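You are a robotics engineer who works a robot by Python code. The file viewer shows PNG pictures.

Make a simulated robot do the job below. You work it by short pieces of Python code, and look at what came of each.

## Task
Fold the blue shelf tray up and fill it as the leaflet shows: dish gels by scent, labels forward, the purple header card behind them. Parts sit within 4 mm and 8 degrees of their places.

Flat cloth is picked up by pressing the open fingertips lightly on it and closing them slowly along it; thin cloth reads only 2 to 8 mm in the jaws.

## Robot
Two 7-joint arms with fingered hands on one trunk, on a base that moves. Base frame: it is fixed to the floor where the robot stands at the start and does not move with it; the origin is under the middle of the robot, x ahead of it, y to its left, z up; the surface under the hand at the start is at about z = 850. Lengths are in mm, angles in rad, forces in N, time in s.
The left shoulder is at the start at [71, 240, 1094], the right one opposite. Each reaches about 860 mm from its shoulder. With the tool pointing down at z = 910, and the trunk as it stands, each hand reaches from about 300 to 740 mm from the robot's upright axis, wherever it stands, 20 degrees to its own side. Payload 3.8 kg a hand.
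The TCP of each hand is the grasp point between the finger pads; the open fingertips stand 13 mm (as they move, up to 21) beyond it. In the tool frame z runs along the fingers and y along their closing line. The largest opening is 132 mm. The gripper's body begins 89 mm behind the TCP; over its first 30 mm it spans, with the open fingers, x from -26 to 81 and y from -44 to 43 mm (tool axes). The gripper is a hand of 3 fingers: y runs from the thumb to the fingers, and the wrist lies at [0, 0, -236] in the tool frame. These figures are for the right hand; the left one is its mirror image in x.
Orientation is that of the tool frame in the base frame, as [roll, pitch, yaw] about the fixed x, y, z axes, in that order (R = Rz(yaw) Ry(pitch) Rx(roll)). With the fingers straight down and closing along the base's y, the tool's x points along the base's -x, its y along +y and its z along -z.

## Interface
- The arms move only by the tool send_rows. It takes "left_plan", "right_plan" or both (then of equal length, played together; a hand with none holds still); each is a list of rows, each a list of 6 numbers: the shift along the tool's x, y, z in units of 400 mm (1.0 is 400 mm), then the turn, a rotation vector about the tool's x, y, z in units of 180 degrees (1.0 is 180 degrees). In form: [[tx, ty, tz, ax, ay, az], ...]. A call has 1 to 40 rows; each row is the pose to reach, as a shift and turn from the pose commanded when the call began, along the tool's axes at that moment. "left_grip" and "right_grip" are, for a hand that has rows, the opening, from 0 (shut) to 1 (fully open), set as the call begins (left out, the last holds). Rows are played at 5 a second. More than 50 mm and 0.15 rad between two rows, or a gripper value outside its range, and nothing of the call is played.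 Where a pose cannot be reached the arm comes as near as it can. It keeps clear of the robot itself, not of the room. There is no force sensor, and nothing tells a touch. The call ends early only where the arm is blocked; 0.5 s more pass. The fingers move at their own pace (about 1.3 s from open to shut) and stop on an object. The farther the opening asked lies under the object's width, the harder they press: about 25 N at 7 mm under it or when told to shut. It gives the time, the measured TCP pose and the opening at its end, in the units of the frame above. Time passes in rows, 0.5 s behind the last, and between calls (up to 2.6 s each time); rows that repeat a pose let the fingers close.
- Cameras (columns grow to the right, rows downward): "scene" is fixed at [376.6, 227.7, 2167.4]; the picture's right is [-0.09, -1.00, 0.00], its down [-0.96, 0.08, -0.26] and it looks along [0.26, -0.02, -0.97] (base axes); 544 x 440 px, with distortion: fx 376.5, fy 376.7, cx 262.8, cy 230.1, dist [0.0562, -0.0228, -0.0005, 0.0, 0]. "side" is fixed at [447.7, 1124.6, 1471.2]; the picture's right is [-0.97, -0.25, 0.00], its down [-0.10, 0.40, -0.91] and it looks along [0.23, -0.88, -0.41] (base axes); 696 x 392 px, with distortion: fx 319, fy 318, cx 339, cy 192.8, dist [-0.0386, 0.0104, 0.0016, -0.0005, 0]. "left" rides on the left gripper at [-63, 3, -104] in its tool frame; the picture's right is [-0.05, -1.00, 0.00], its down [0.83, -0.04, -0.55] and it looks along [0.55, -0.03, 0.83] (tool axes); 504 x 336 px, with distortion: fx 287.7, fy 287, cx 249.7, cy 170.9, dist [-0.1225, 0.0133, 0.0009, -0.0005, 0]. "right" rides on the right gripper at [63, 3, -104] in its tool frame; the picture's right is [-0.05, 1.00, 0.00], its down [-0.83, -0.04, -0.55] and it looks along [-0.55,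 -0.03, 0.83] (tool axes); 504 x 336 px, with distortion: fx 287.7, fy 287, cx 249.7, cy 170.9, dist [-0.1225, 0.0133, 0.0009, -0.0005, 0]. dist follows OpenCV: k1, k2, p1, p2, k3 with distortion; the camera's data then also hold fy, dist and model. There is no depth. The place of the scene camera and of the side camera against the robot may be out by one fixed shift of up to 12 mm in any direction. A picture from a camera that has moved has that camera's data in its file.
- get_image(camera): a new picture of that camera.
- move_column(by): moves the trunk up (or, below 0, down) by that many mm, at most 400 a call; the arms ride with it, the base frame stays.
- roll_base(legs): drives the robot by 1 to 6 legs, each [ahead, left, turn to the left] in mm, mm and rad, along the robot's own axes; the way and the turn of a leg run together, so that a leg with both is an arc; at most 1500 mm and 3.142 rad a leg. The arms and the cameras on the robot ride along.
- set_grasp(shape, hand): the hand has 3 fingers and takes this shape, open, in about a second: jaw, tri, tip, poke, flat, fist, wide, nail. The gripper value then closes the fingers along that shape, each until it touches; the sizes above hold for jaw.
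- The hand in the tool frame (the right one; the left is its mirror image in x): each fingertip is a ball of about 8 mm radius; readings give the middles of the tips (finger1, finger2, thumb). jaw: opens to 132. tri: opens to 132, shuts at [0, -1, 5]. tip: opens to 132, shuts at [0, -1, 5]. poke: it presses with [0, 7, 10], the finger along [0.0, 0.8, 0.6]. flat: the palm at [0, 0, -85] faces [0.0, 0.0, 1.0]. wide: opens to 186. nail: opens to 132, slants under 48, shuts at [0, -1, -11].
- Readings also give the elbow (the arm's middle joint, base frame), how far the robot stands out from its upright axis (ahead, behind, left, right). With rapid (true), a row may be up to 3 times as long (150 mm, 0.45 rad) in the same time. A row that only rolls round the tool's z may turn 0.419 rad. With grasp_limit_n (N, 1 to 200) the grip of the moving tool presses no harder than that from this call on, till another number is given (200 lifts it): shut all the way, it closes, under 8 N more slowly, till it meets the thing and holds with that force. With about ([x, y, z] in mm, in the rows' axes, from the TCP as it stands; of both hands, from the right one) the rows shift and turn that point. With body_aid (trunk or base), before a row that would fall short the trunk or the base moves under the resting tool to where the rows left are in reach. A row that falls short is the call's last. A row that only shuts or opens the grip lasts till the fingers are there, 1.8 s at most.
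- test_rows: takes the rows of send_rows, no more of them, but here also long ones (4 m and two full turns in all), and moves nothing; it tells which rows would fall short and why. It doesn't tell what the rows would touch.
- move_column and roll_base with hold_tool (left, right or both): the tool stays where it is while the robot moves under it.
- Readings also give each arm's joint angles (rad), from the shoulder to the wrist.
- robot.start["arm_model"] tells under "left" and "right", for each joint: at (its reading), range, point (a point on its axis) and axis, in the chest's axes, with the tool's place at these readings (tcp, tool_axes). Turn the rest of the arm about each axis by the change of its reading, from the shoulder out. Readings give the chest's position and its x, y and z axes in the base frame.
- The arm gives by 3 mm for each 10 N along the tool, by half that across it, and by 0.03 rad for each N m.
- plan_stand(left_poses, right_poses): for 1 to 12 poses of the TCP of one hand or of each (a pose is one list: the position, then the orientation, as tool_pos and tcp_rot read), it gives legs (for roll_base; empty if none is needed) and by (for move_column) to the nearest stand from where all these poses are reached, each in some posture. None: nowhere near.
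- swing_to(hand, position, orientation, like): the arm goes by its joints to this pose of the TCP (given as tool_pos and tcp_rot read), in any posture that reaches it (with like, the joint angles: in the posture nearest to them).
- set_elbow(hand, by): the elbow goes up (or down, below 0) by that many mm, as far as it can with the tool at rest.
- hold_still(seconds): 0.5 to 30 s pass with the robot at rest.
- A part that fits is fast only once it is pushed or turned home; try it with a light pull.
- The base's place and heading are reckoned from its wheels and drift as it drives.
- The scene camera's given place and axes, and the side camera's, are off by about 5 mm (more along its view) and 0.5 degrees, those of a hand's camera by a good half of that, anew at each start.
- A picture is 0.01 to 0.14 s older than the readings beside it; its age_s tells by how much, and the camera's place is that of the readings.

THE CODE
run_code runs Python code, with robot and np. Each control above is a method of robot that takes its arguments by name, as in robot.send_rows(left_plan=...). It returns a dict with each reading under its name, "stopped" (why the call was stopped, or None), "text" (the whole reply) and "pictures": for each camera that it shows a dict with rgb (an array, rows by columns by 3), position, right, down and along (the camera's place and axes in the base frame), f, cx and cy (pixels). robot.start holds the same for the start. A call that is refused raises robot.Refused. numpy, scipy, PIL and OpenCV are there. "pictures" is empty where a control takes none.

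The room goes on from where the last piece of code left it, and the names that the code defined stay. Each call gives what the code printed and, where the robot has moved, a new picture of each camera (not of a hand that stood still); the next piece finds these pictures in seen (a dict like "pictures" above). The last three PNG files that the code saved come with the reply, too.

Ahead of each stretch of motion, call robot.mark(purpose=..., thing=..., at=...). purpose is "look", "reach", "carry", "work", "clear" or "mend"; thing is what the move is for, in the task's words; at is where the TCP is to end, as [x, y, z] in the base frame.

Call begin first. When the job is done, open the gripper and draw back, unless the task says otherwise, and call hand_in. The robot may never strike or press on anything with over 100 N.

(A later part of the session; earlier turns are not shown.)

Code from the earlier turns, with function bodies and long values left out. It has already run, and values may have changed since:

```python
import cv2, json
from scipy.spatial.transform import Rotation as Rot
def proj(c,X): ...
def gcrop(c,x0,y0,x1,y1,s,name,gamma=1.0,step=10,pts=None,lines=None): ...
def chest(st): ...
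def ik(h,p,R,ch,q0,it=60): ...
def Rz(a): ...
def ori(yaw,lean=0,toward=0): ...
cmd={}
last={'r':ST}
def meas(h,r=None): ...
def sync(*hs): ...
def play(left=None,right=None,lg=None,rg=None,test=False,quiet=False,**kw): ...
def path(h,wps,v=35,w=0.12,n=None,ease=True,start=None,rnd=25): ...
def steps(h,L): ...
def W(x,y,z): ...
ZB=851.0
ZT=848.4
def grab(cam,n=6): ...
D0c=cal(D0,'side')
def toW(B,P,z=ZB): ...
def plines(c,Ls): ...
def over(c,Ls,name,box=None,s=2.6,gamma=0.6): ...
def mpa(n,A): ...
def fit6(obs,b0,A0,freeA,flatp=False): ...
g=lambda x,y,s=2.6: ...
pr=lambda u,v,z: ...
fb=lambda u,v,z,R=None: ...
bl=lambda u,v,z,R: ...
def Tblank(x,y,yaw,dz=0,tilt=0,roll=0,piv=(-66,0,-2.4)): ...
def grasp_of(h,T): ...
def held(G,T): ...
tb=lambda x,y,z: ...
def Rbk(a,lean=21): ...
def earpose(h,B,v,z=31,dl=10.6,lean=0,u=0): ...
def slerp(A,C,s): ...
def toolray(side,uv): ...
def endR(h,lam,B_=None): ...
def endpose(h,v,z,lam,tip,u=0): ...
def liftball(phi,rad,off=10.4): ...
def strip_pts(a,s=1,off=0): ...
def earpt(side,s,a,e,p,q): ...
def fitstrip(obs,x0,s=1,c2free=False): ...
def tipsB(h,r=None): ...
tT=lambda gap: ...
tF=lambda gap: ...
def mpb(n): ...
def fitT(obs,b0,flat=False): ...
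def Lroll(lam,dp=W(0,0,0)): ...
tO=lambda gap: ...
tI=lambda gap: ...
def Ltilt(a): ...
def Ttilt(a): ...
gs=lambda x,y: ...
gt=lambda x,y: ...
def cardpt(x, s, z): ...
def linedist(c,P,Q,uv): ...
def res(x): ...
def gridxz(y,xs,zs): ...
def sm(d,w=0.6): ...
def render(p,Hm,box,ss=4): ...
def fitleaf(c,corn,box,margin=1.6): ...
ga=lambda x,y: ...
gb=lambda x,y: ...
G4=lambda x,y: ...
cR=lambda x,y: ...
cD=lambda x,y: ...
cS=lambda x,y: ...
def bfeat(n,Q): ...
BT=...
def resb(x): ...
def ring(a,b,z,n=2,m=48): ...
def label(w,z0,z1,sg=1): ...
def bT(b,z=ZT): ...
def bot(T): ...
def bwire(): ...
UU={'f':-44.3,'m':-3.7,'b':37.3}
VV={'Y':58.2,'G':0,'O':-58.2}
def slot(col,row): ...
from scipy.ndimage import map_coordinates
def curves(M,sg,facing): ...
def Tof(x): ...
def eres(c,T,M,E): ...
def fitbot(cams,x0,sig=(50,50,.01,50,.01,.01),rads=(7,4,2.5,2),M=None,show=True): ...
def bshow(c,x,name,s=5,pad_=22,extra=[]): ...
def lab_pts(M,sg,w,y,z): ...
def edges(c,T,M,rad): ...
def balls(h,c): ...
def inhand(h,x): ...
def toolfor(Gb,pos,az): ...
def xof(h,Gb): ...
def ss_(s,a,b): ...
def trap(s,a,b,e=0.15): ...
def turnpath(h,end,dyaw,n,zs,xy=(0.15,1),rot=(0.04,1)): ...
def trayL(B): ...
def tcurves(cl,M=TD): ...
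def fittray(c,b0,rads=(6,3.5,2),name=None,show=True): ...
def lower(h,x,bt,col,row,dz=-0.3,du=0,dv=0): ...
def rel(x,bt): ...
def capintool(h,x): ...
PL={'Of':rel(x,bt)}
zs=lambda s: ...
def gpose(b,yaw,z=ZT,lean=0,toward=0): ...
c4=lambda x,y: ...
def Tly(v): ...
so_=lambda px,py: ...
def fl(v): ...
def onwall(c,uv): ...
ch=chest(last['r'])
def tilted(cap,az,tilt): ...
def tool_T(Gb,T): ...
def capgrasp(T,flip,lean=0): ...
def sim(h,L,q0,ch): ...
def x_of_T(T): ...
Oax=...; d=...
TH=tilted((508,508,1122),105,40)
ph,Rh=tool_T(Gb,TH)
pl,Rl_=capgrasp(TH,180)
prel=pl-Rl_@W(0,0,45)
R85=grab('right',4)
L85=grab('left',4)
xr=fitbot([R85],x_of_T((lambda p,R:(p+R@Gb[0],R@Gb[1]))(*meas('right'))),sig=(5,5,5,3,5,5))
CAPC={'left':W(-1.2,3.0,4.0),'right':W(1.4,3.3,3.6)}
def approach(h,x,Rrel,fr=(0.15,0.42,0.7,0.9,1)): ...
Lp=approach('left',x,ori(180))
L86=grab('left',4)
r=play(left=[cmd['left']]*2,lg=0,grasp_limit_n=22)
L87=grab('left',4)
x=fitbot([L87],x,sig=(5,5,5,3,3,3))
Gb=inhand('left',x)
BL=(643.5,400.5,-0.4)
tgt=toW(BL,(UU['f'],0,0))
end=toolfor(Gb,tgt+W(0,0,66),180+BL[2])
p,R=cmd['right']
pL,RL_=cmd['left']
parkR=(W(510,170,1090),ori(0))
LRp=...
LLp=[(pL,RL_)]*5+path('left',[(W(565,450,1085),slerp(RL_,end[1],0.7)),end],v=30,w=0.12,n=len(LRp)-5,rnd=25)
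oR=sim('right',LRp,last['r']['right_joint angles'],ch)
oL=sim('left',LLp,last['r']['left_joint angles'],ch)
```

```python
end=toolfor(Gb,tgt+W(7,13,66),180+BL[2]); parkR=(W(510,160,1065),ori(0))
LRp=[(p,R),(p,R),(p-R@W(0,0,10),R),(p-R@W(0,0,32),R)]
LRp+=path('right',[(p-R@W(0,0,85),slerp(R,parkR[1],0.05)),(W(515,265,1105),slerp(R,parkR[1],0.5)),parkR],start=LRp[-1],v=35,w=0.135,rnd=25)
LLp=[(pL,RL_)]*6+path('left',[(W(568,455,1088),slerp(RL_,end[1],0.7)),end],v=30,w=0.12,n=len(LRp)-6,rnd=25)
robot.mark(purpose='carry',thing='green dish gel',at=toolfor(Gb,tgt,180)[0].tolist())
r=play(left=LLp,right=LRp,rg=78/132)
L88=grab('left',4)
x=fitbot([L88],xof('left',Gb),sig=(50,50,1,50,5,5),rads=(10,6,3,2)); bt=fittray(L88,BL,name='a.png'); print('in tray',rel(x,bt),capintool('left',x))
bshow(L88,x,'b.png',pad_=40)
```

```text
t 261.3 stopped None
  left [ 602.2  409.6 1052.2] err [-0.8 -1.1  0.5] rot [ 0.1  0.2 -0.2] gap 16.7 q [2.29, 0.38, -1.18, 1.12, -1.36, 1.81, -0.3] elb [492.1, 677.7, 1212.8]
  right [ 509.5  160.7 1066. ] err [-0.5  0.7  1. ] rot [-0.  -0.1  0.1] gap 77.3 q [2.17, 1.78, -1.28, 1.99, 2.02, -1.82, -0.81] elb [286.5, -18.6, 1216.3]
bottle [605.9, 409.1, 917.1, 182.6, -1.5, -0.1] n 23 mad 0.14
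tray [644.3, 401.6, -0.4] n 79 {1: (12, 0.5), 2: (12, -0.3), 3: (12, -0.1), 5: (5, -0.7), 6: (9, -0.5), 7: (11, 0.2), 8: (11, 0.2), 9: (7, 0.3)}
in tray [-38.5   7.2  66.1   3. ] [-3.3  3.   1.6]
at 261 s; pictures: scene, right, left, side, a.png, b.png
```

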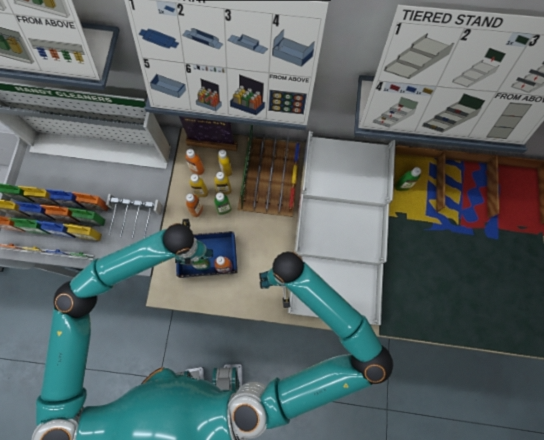

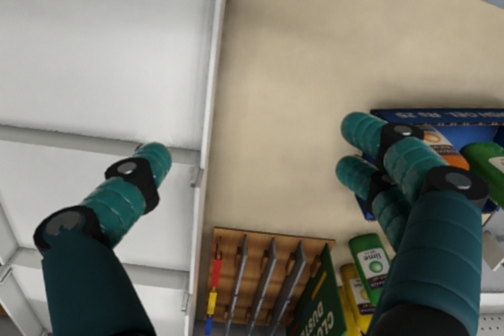

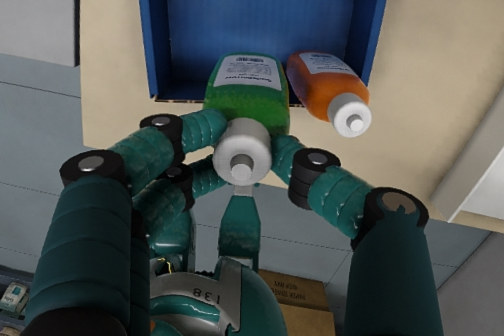

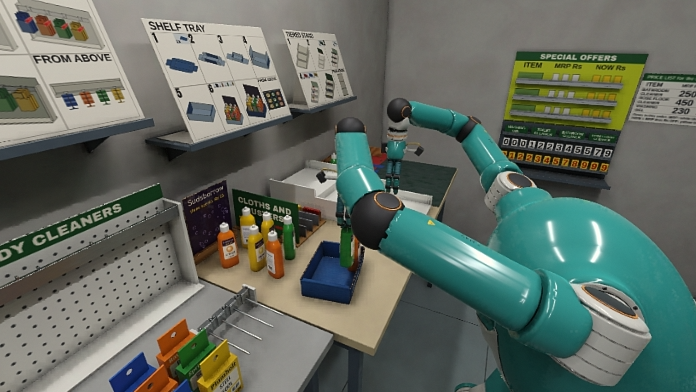

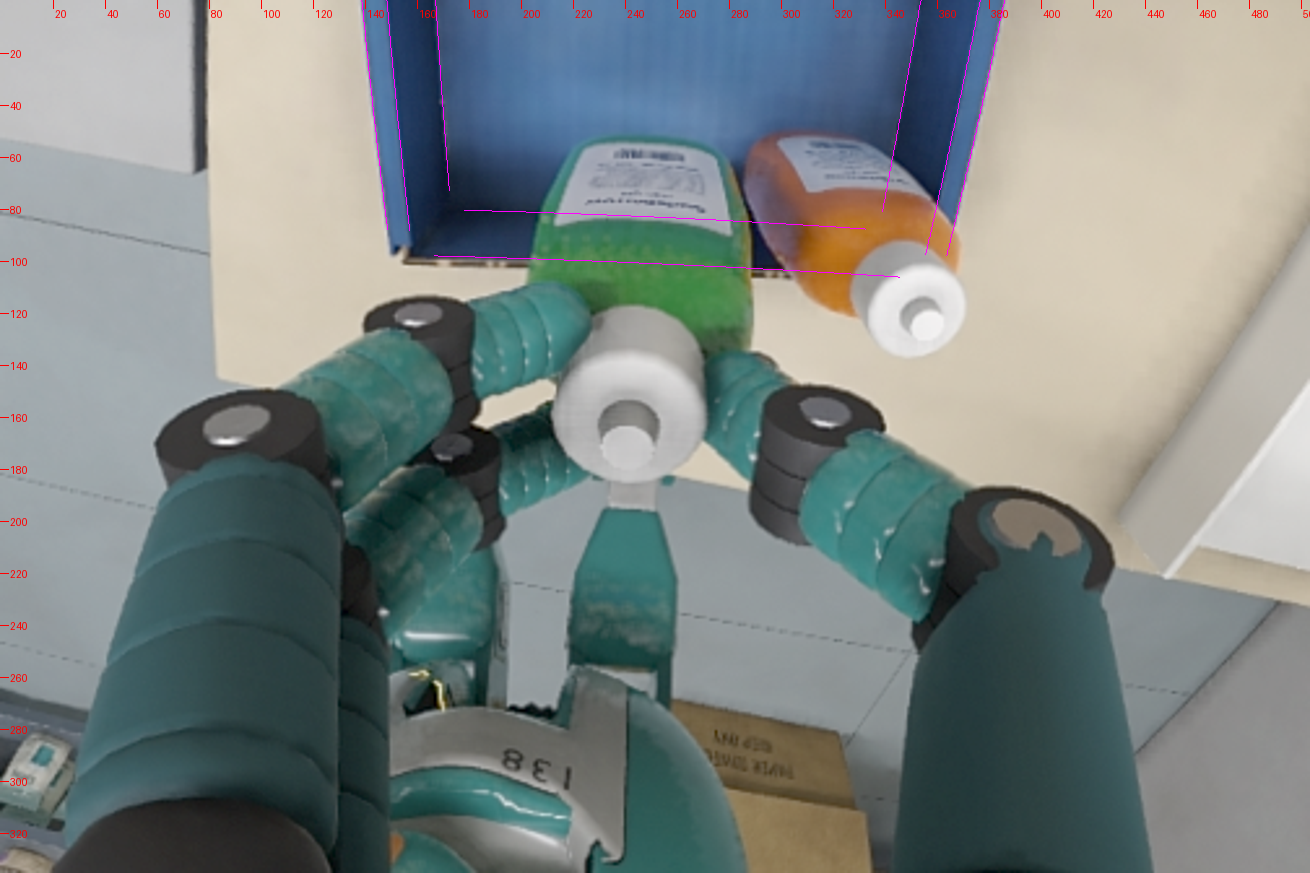

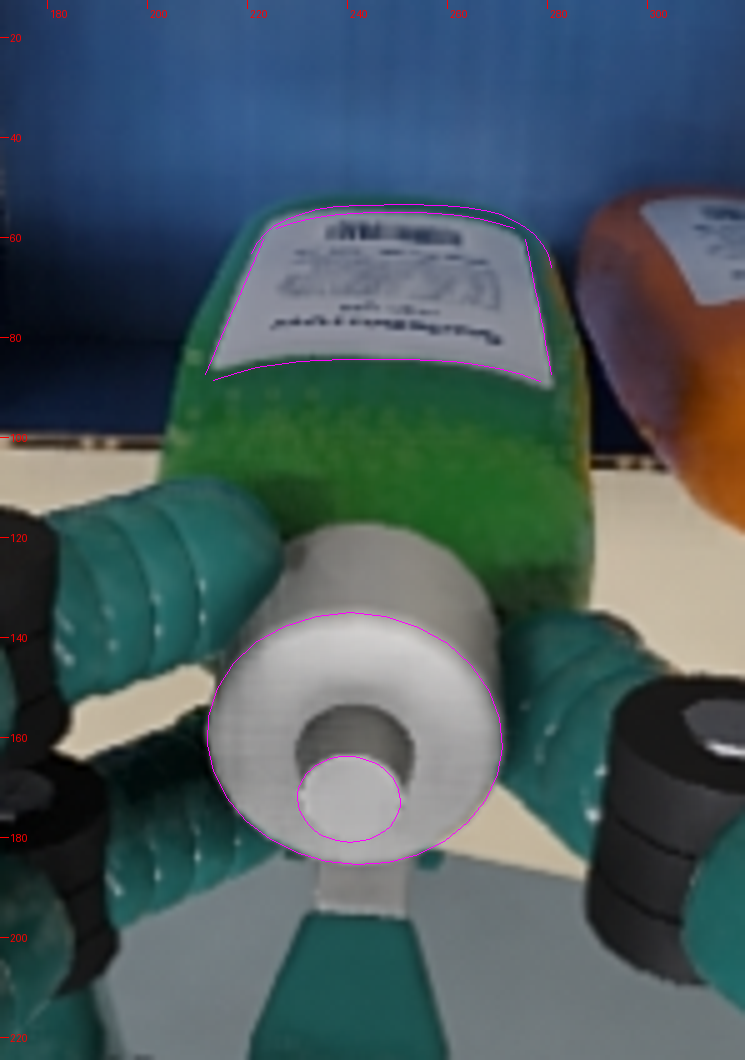

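```python
def edges(c,T,M,rad,occl=False):
    img=cv2.GaussianBlur(c['rgb'].astype('f4'),(0,0),0.7); cl=T[1].T@(c['position']-T[0]); sg=1 if cl[0]>0 else -1; fa=np.arctan2(cl[1]*0.7,cl[0])
    steep=np.degrees(np.arctan2(np.hypot(cl[0],cl[1]),cl[2]))<22
    out=[]; ts=np.arange(-rad,rad+.01,0.25); CC=curves(M,sg,fa)
    for k,C in enumerate(CC):
        if steep and k==len(CC)-2: continue
        uv=proj(c,T[0]+C@T[1].T); tg=np.gradient(uv,axis=0); nn=np.c_[-tg[:,1],tg[:,0]]; nn/=np.linalg.norm(nn,axis=1)[:,None]+1e-9
        for i in range(len(C)):
            if not(3<uv[i,0]<c['rgb'].shape[1]-4 and 3<uv[i,1]<c['rgb'].shape[0]-4): continue
            p=uv[i]+ts[:,None]*nn[i]; v=np.stack([map_coordinates(img[...,j],[p[:,1],p[:,0]],order=1) for j in range(3)],1)
            teal=((v[:,1]>v[:,0]*1.35)&(v[:,2]>v[:,0]*1.3)&(v[:,2]>0.8*v[:,1])).all() 
            gm=np.linalg.norm(np.gradient(v,axis=0),axis=1)*4*np.exp(-.5*(ts/rad/1.1)**2); j=gm.argmax()
            if teal or gm[j]<7 or j in(0,len(ts)-1): continue
            out.append((k,i,p[j],nn[i]))
    return sg,fa,out
x=fitbot([L88],x,sig=(50,50,1,50,5,5),rads=(4,3,2,2)); print('in tray',rel(x,bt),capintool('left',x)); bshow(L88,x,'b.png',pad_=40)
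xo=fitbot([L88],np.r_[toW(bt,(-45,-57,1)),180,0,0],rads=(4,3,2,2)); print('O in tray',rel(xo,bt)); bshow(L88,xo,'a.png',s=7)
```

```text
bottle [606.1, 410.3, 917.2, 179.1, -1.0, -0.2] n 85 mad 0.04
in tray [-38.3   8.4  66.2  -0.5] [-3.4  3.1  1.6]
bottle [599.4, 344.6, 852.0, 180.0, 0.0, 0.0] n 85 mad 0.24
O in tray [-44.6 -57.3   1.    0.5]
at 261 s; pictures: b.png, a.png
```

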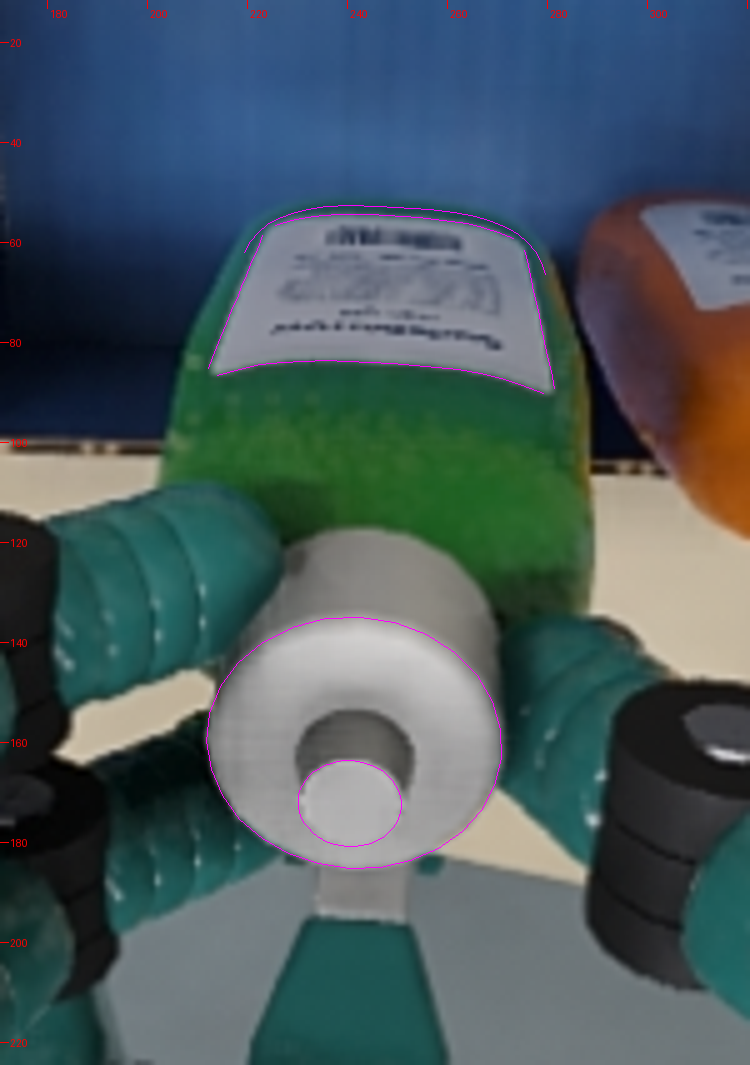

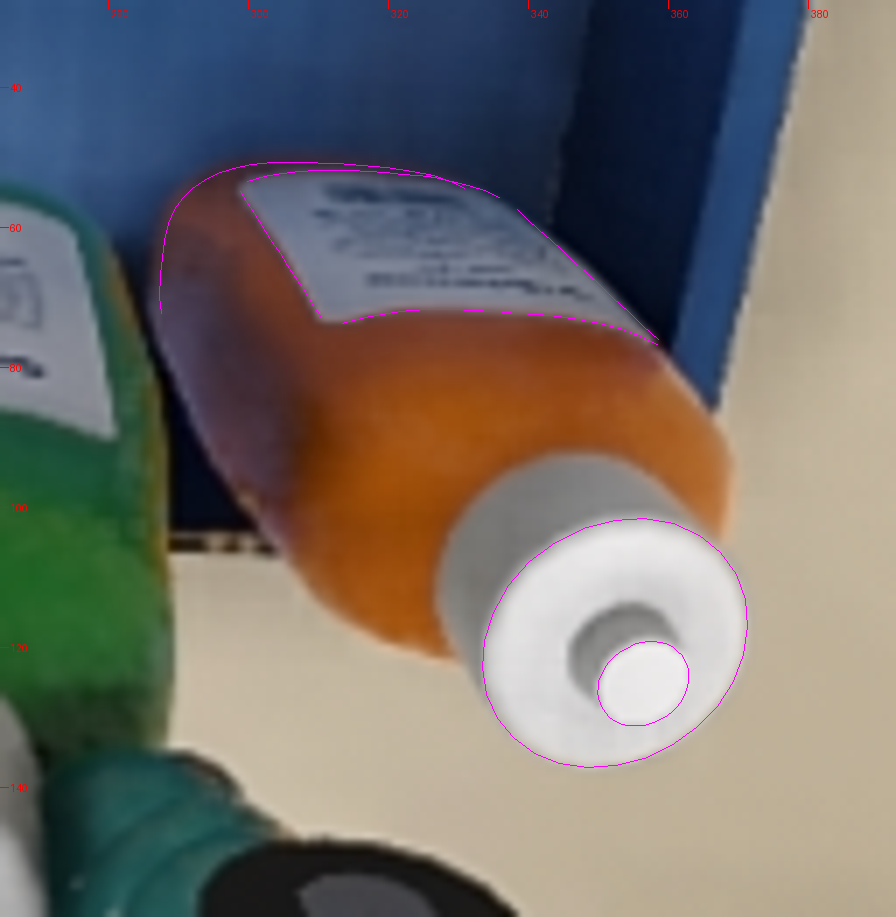

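```python
def lower(h,x,bt,col,row,dz=0.3,du=0,dv=0,prof=((0.04,0.45),(0.11,0.85),(0.24,1),(0.44,1),(0.65,1),(0.83,1),(0.95,1),(1,1))):
    Gb=inhand(h,x); pos=toW(bt,(UU[row]+du,VV[col]+dv,dz)); pd,Rd=toolfor(Gb,pos,180+bt[2]); pm,Rm=meas(h); pc,Rc_=cmd[h]
    pe=pc+(pd-pm); Re=Rd@Rm.T@Rc_; H=pc[2]-pe[2]; L=[]
    print('shift',np.round(pe-pc,1),'turn',np.round(np.degrees(Rot.from_matrix(Re@Rc_.T).as_rotvec()),1))
    for f_,a in prof:
        p=pc+a*(pe-pc); p[2]=pc[2]-f_*H; L.append((p,slerp(Rc_,Re,a)))
    return L,Gb
Lp,Gb=lower('left',x,bt,'G','f')
r=play(left=Lp)
L89=grab('left',4)
x=fitbot([L89],xof('left',Gb),sig=(50,50,1,50,5,5)); bt=fittray(L89,bt,name='a.png'); print('in tray',rel(x,bt))
xo=fitbot([L89],np.r_[toW(bt,(-45,-57,1)),180,0,0],rads=(4,3,2,2),sig=(50,50,3,50,.01,.01)); print('O in tray',rel(xo,bt))
```

```text
shift [ -5.6 -10.8 -65.9] turn [1.  0.2 0.5]
t 263.1 stopped None
  left [596.9 401.1 987.1] err [-0.5  1.2  1.3] rot [ 0.1 -0.3 -0.2] gap 16.7 q [2.2, 0.36, -1.24, 1.21, -1.42, 1.72, -0.23] elb [501.5, 675.9, 1178.7]
bottle [600.3, 404.1, 851.7, 179.4, 0.2, 0.1] n 84 mad 0.04
tray [646.1, 402.0, -0.1] n 74 {1: (11, 0.5), 2: (11, -0.5), 3: (11, -1.0), 5: (9, -0.3), 6: (9, -0.2), 7: (10, 0.4), 8: (10, 0.8), 9: (3, 0.7)}
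in tray [-45.9   2.    0.7  -0.5]
bottle [599.8, 344.3, 849.5, 180.3, 0.0, 0.0] n 81 mad 0.26
O in tray [-46.2 -57.9  -1.5   0.5]
at 263 s; pictures: scene, left, side, a.png
```

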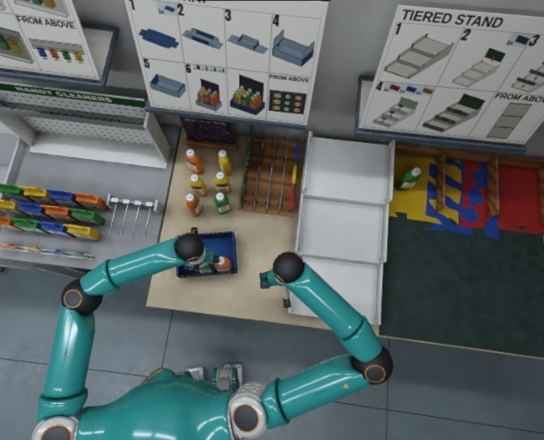

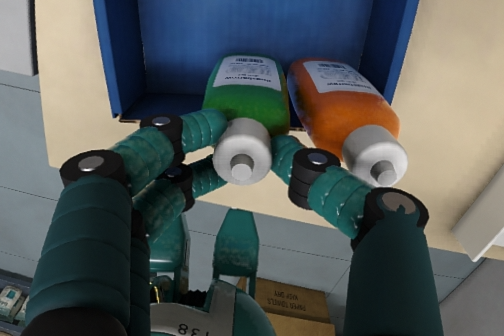

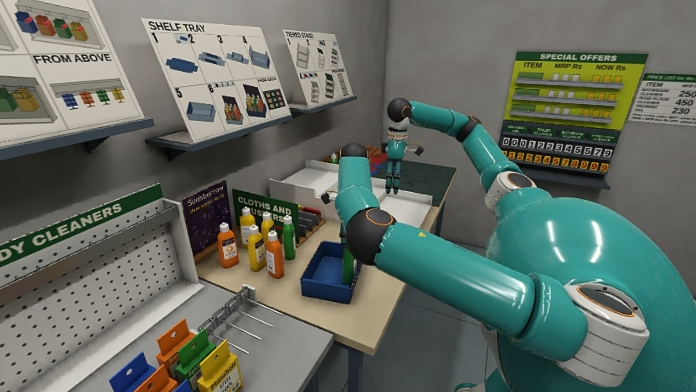

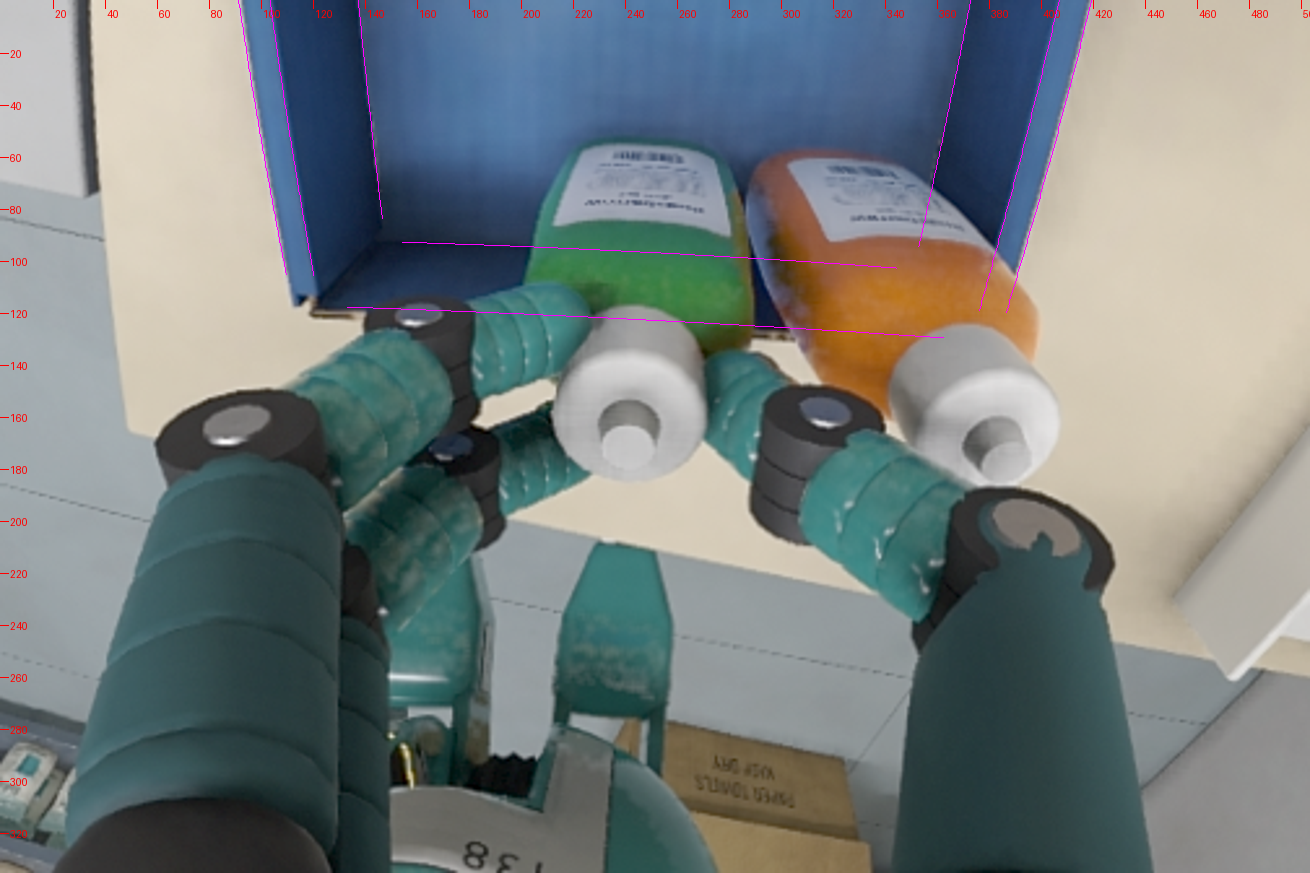

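```python
p,R=cmd['left']; r=play(left=[(p+W(0.8,-2.0,-0.5),R),(p+W(0.8,-2.0,-2.8),R)])
L90=grab('left',4)
x=fitbot([L90],xof('left',Gb),sig=(50,50,2,50,5,5)); bt=fittray(L90,bt); print('in tray',rel(x,bt))
xo=fitbot([L90],xo,rads=(4,3,2,2),sig=(50,50,3,50,.01,.01)); print('O in tray',rel(xo,bt))
```

```text
t 263.9 stopped None
  left [597.  397.8 987.4] err [-1.2 -0.1  4.4] rot [ 0.3 -0.2 -0.1] gap 16.7 q [2.2, 0.35, -1.24, 1.19, -1.42, 1.72, -0.24] elb [500.5, 669.7, 1182.2]
bottle [600.6, 401.7, 852.3, 179.3, 0.8, 0.5] n 85 mad 0.03
tray [645.7, 400.1, -0.3] n 77 {1: (11, 0.6), 2: (12, -0.2), 3: (12, -0.5), 5: (9, -0.2), 6: (9, -0.3), 7: (10, 0.3), 8: (11, 0.3), 9: (3, 0.5)}
in tray [-45.1   1.3   1.3  -0.4]
bottle [599.9, 342.3, 849.7, 180.6, 0.0, 0.0] n 76 mad 0.26
O in tray [-45.6 -58.1  -1.3   0.9]
at 264 s; pictures: scene, side
```

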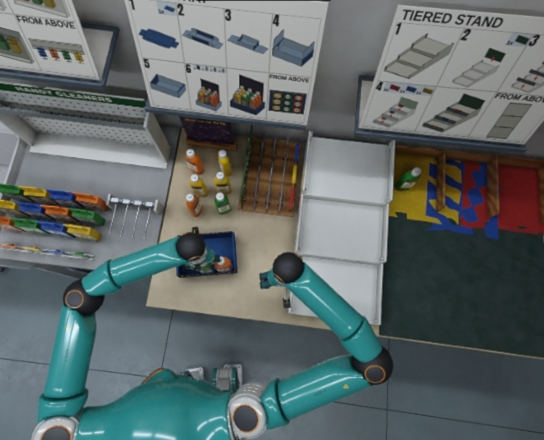

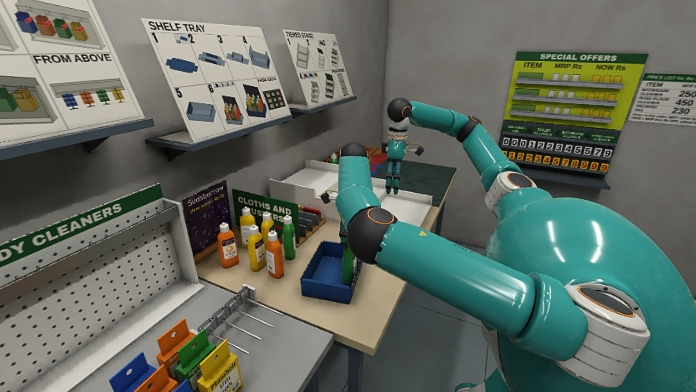

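```python
PL['Gf']=rel(x,bt)
p,R=cmd['left']; p=p+W(0,0,2.5)
robot.mark(purpose='clear',thing='green dish gel',at=[640,405,1062])
play(left=[(p,R)],lg=35/132,quiet=True)
r=play(left=[(p+W(0,0,z_),R) for z_ in (6,18,36)]+[(p+W(6,1,56),R),(p+W(24,4,70),R),(W(640,405,1062),R)])
L91=grab('left',4)
bt=fittray(L91,bt,name='a.png')
for k in ('Of','Gf'):
    xo=fitbot([L91],np.r_[toW(bt,(*PL[k][:2],1)),180,0,0],rads=(4,3,2,2)); print(k,rel(xo,bt))
def chest_at(bx,by,hd):
    c=chest(last['r']); b0=np.array(last['r']['robot x, y, heading'],float); Rr=Rz(hd-np.degrees(b0[2]))
    return (W(bx,by,0)+Rr@(c[0]-W(b0[0],b0[1],0)),Rr@c[1])
```

```text
t 266.3 stopped None
  left [ 639.2  403.9 1062.9] err [-0.8 -1.1  0.9] rot [ 0.1 -0.1 -0.3] gap 35.6 q [2.34, 0.27, -1.21, 0.81, -1.4, 1.85, -0.49] elb [477.0, 639.2, 1214.2]
tray [645.5, 400.8, -0.1] n 113 {0: (18, 0.2), 1: (17, -0.5), 2: (17, -0.7), 4: (5, -0.1), 5: (16, -0.2), 6: (18, 0.5), 7: (19, 0.5), 8: (3, -0.1)}
bottle [600.6, 343.8, 852.0, 180.1, 0.0, -0.0] n 74 mad 0.23
Of [-44.7 -57.2   1.    0.2]
bottle [601.7, 402.6, 852.0, 177.7, 0.0, 0.0] n 85 mad 0.23
Gf [-43.8   1.7   1.   -2.2]
at 266 s; pictures: scene, left, side, a.png
```

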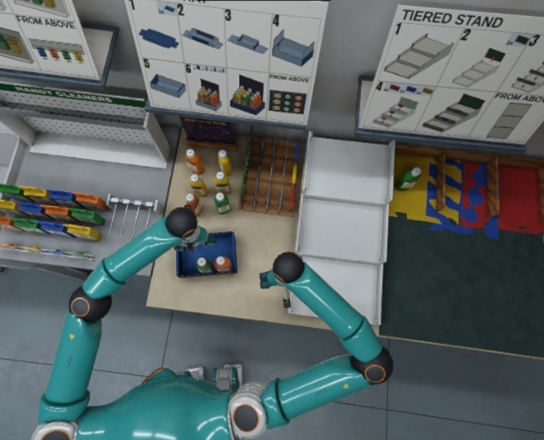

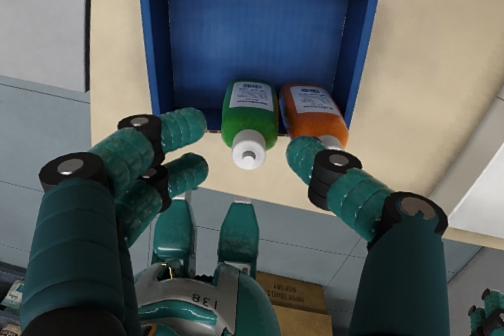

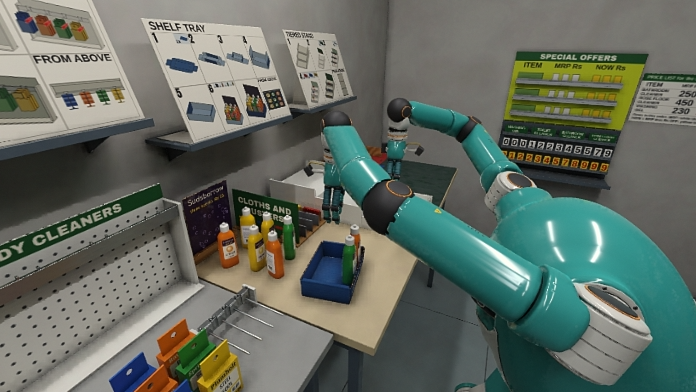

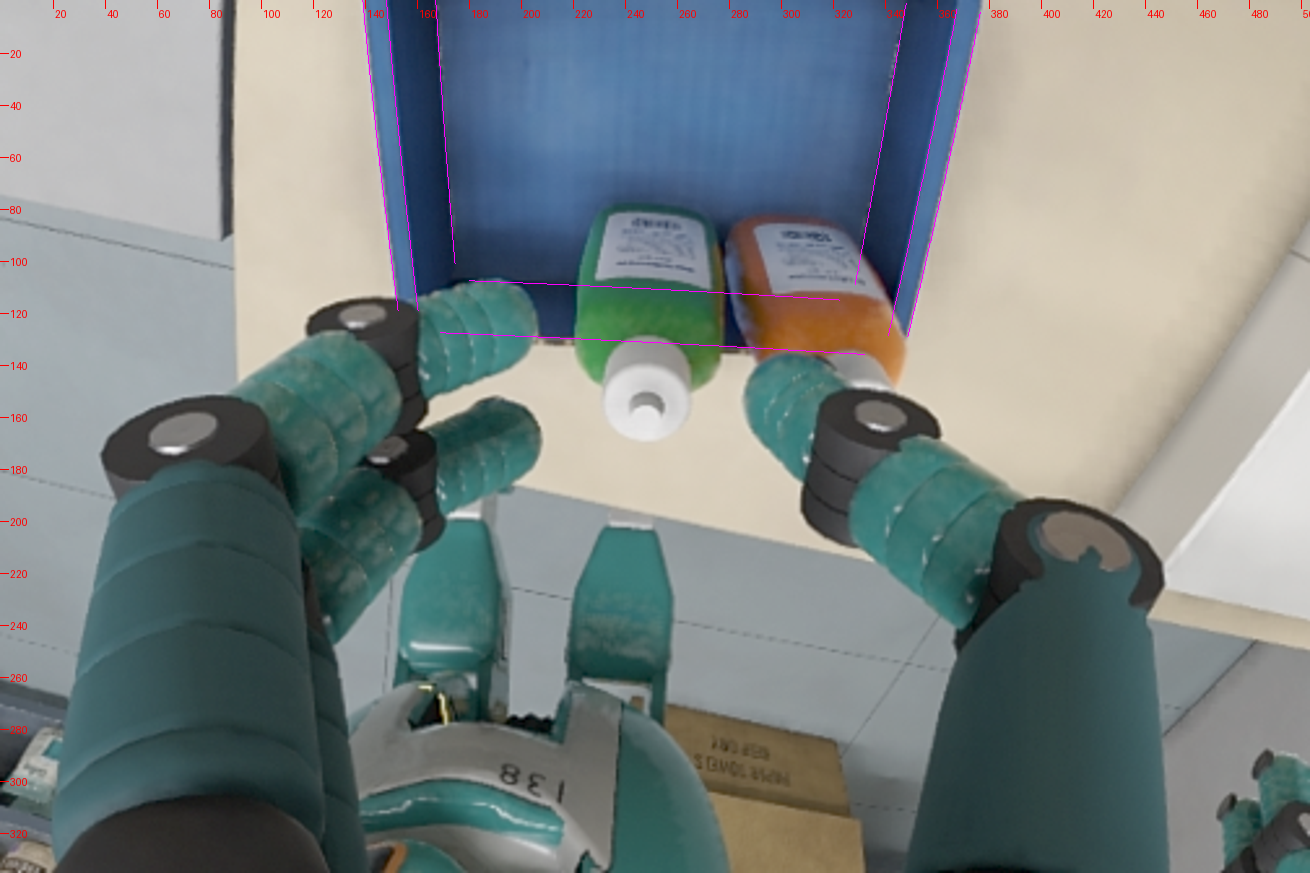

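```python
PL['Of']=np.array([-44.7,-57.3,1,.3]); PL['Gf']=np.array([-44.3,1.6,1,-2])
S91=grab('scene',8); D91=grab('side',8)
gcrop(S91,375,125,455,225,10,'a.png',0.7,step=10,lines=plines(S91,bot(bT(BT['G_far']))))
gcrop(S91,375,125,455,225,10,'b.png',0.7,step=10)
print(proj(D0c,W(843,-325,990)))
gcrop(D0c,300,140,380,200,12,'c.png',0.7,step=10)
c2=chest_at(222,194,-6)
for n_,h,b,yaw,lean,tw,z in [('O_mid','left',BT['O_mid'],61,0,0,ZT),('Y_l','left',BT['Y_l'],-15,0,0,ZT+66),('Y_r','left',BT['Y_r'],0,5,180,ZT+66),('G_mid','left',BT['G_mid'],15,0,0,ZT),
  ('O_back','left',BT['O_back'],143,25,143,ZT+10),('Y_back','left',BT['Y_back'],101,30,101,ZT+10),('G_far','right',BT['G_far'],0,28,180,ZT+10),
  ('Yf','left',slot('Y','f'),0,0,0,ZB),('Ym','left',slot('Y','m'),0,5,180,ZB),('Om','left',slot('O','m'),0,0,0,ZB),('Ob','left',slot('O','b'),180,25,180,ZB),('Yb','left',slot('Y','b'),0,30,0,ZB+66),('Gb','right',slot('G','b'),0,28,180,ZB+66)]:
    p,R=gpose(b,yaw,z,lean,tw); q0=last['r'][h+'_joint angles']; q,e,pts=ik(h,p,R,c2,np.r_[q0[:6],q0[6]+np.radians(yaw)*(1 if h=='left' else -1)-0.5],200)
    print(n_,'e %.3f'%e,np.round(q,2).tolist(),'elb',np.round(pts[3]),'wr',np.round(pts[5]))
```

```text
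[333.4 154.1]
O_mid e 0.000 [1.91, 1.25, -1.19, 1.43, -1.42, 1.74, 0.23] elb [ 582.  605. 1167.] wr [ 819.  431. 1222.]
Y_l e 0.000 [2.11, 0.98, -1.24, 0.88, -1.49, 1.87, -1.34] elb [ 620.  518. 1198.] wr [ 884.  410. 1288.]
Y_r e 0.001 [2.14, 0.89, -1.24, 0.99, -1.5, 1.79, -0.88] elb [ 628.  488. 1201.] wr [ 864.  326. 1287.]
G_mid e 0.001 [1.98, 1.06, -1.21, 1.42, -1.42, 1.74, -0.38] elb [ 615.  549. 1169.] wr [ 813.  331. 1222.]
O_back e 0.000 [1.89, 1.06, -1.1, 0.88, -1.48, 1.37, 1.27] elb [ 614.  557. 1148.] wr [ 898.  486. 1210.]
Y_back e 0.011 [2.03, 0.66, -1.11, 0.19, -1.26, 1.58, 0.31] elb [ 645.  426. 1157.] wr [ 941.  434. 1200.]
G_far e 0.001 [1.92, 1.48, -1.39, 1.23, 1.74, -1.15, -1.48] elb [ 432. -325. 1179.] wr [ 730. -328. 1204.]
Yf e 0.000 [1.78, 1.81, -1.01, 2.32, -1.16, 1.62, -0.48] elb [ 438.  707. 1198.] wr [ 599.  457. 1225.]
Ym e 0.001 [1.8, 1.77, -1.04, 2.26, -1.27, 1.59, -0.51] elb [ 452.  703. 1195.] wr [ 618.  457. 1224.]
Om e 0.002 [1.93, 1.35, -1.09, 2.16, -1.25, 1.69, -0.17] elb [ 562.  626. 1181.] wr [ 639.  340. 1225.]
Ob e 0.023 [1.43, 1.13, -0.46, 2.37, -1.79, 2.01, 3.0] elb [ 578.  617. 1064.] wr [ 583.  351. 1202.]
Yb e 0.000 [2.32, 1.37, -1.72, 1.47, -0.84, 2.01, -0.84] elb [ 548.  615. 1239.] wr [ 801.  456. 1259.]
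Gb e 0.001 [2.6, 0.08, -1.43, 1.16, 1.65, -1.49, -0.03] elb [ 523.  102. 1264.] wr [ 567.  398. 1263.]
at 266 s; pictures: a.png, b.png, c.png
```

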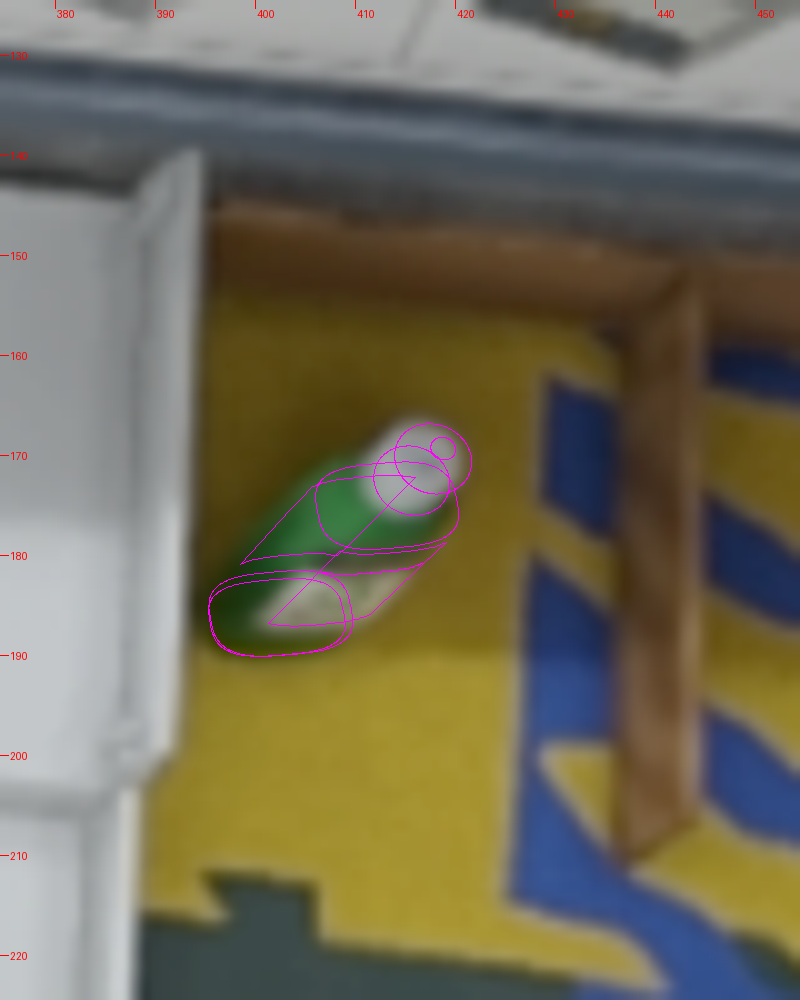

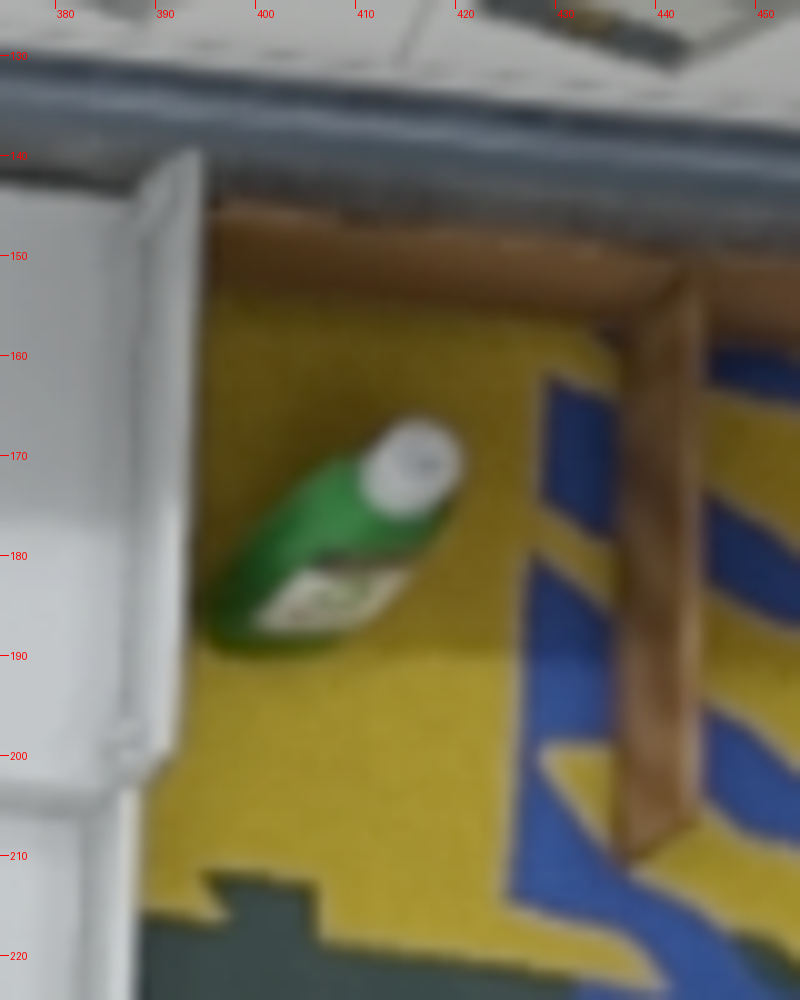

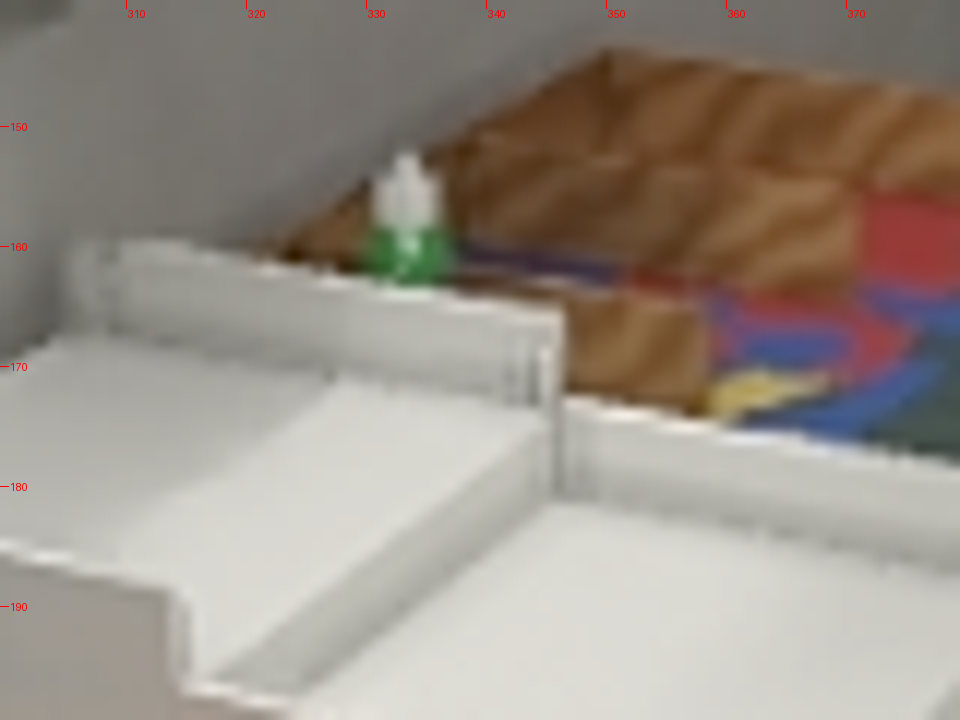

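```python
BT['G_far']=(843,-321,182)
c2=chest_at(226,162,-12)
for n_,h,b,yaw,lean,tw,z in [('O_mid','left',BT['O_mid'],61,0,0,ZT),('Y_l','left',BT['Y_l'],-15,0,0,ZT+66),('Y_r','left',BT['Y_r'],0,0,180,ZT+66),('G_mid','left',BT['G_mid'],15,0,0,ZT),
  ('O_back','left',BT['O_back'],-37,17,143,ZT+10),('Y_back','left',BT['Y_back'],121,24,121,ZT+10),('G_far','right',BT['G_far'],2,28,182,ZT+10),
  ('Yf','left',slot('Y','f'),0,0,0,ZB),('Ym','left',slot('Y','m'),0,0,180,ZB),('Om','left',slot('O','m'),0,0,0,ZB),('Ob','left',slot('O','b'),0,17,180,ZB),('Yb','left',slot('Y','b'),20,24,20,ZB+66),('Yb','left',slot('Y','b'),20,24,20,ZB),('Gb','right',slot('G','b'),0,28,180,ZB+66)]:
    p,R=gpose(b,yaw,z,lean,tw); q0=last['r'][h+'_joint angles']; q,e,pts=ik(h,p,R,c2,np.r_[q0[:6],q0[6]+np.radians(yaw)*(1 if h=='left' else -1)],200)
    print(n_,'e %.3f'%e,np.round(q,2).tolist(),'elb',np.round(pts[3]),'wr',np.round(pts[5]))
th=np.radians(-12); V=np.array([[np.sin(th)/th,-(1-np.cos(th))/th],[(1-np.cos(th))/th,np.sin(th)/th]]); leg=np.linalg.solve(V,[226-111.7,162-508.4]); print(leg)
for s_ in np.linspace(0,1,6):
    t_=th*s_+1e-9; q_=np.array([[np.sin(t_)/t_,-(1-np.cos(t_))/t_],[(1-np.cos(t_))/t_,np.sin(t_)/t_]])@leg*s_+[111.7,508.4]; print(np.round(q_),round(-((q_[0]-493)*.979-(q_[1]-618)*.204)))
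```

```text
O_mid e 0.000 [1.8, 1.5, -1.12, 1.55, -1.39, 1.73, 0.2] elb [ 577.  598. 1169.] wr [ 819.  431. 1222.]
Y_l e 0.000 [2.01, 1.25, -1.16, 1.08, -1.48, 1.9, -1.31] elb [ 626.  525. 1190.] wr [ 884.  410. 1288.]
Y_r e 0.000 [2.07, 1.09, -1.19, 1.07, -1.47, 1.88, -0.9] elb [ 646.  479. 1194.] wr [ 885.  326. 1288.]
G_mid e 0.000 [1.88, 1.31, -1.14, 1.59, -1.4, 1.74, -0.37] elb [ 617.  550. 1166.] wr [ 813.  331. 1222.]
O_back e 0.001 [1.87, 1.21, -1.13, 0.89, -1.47, 1.51, -1.89] elb [ 634.  525. 1157.] wr [ 919.  462. 1222.]
Y_back e 0.000 [1.85, 1.13, -1.06, 0.97, -1.39, 1.44, 1.02] elb [ 645.  506. 1145.] wr [ 917.  401. 1211.]
G_far e 0.000 [1.94, 1.3, -1.34, 1.22, 1.68, -1.18, -1.43] elb [ 434. -348. 1172.] wr [ 730. -328. 1204.]
Yf e 0.002 [1.66, 2.16, -1.0, 2.38, -1.1, 1.52, -0.67] elb [ 392.  673. 1225.] wr [ 599.  457. 1224.]
Ym e 0.001 [1.67, 2.03, -1.02, 2.24, -1.15, 1.57, -0.69] elb [ 430.  670. 1214.] wr [ 639.  456. 1225.]
Om e 0.000 [1.81, 1.63, -0.99, 2.28, -1.19, 1.67, -0.23] elb [ 546.  621. 1186.] wr [ 639.  340. 1225.]
Ob e 0.001 [1.87, 1.68, -1.06, 2.4, -1.47, 1.55, -0.17] elb [ 533.  628. 1194.] wr [ 610.  340. 1214.]
Yb e 0.001 [1.91, 1.72, -1.19, 1.64, -0.91, 2.01, -0.48] elb [ 522.  635. 1197.] wr [ 773.  490. 1270.]
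Yb e 0.000 [1.56, 1.72, -0.97, 1.72, -0.98, 1.88, -0.51] elb [ 519.  644. 1172.] wr [ 773.  490. 1204.]
Gb e 0.001 [2.66, -0.17, -1.37, 0.83, 1.65, -1.49, -0.19] elb [ 481.  112. 1242.] wr [ 567.  398. 1263.]
[ 150.2 -333.2]
[112. 508.] 351
[140. 441.] 309
[166. 373.] 270
[189. 303.] 233
[209. 233.] 200
[226. 162.] 168
at 266 s; pictures: none, as the robot has not moved
```

```python
robot.mark(purpose='reach',thing='orange dish gel',at=[816,432,986])
r=robot.roll_base(legs=[[float(leg[0]),float(leg[1]),float(th)]],hold_tool='left'); last['r']=r; print(r['text']); sync()
L92=grab('left',4); R92=grab('right',4); S92=grab('scene',4)
bt2=fittray(L92,bt,rads=(12,7,3.5,2),name='a.png')
for k in ('Of','Gf'):
    xo=fitbot([L92],np.r_[toW(bt2,(*PL[k][:2],1)),180+bt2[2],0,0],rads=(4,3,2,2)); print(k,rel(xo,bt2))
over(R92,bot(bT(BT['G_far'])),'b.png')
```

```text
time_s: 274.2
left_tool_pos: [638.7, 397.0, 1062.9]
left_tcp_rot: [3.123, 0.006, 3.12]
left_finger_gap: 35.6
left_shape: jaw
left_fingertips: [[-11.5, 26.2, 5.4], [12.2, 25.1, 5.5], [0.2, -26.4, 3.9]]
left_joint angles: [1.951, 1.799, -0.958, 2.166, -1.045, 1.848, -0.431]
left_elbow: [503.5, 641.4, 1206.5]
right_tool_pos: [532.3, -265.1, 1065.9]
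right_tcp_rot: [3.141, 0.002, 2.916]
right_finger_gap: 77.3
right_shape: jaw
right_fingertips: [[11.6, 46.6, 6.2], [-12.8, 47.8, 6.7], [0.6, -48.2, 3.8]]
right_joint angles: [2.175, 1.782, -1.279, 1.991, 2.021, -1.824, -0.808]
right_elbow: [272.6, -388.3, 1215.2]
trunk travel left (down, up): [-398.0, 83.0]
robot x, y, heading: [222.2, 162.3, -0.219]
stands out: [449.0, 280.0, 602.0, 599.0]
chest position: [255.5, 153.8, 1098.2]
chest axes: [[0.8906, -0.2019, -0.4075], [0.2211, 0.9752, 0.0001], [0.3974, -0.0902, 0.9132]]
tray [642.8, 402.7, -0.1] n 108 {1: (18, 0.2), 2: (16, -0.5), 3: (16, -0.8), 5: (4, 0.0), 6: (16, -0.1), 7: (17, 0.5), 8: (19, 0.5), 9: (2, -0.0)}
bottle [598.1, 345.6, 852.0, 180.3, 0.0, 0.0] n 64 mad 0.24
Of [-44.6 -57.2   1.    0.3]
bottle [599.1, 404.3, 852.0, 177.7, 0.0, 0.0] n 85 mad 0.23
Gf [-43.7   1.5   1.   -2.3]
at 274 s; pictures: scene, right, left, side, a.png, b.png
```

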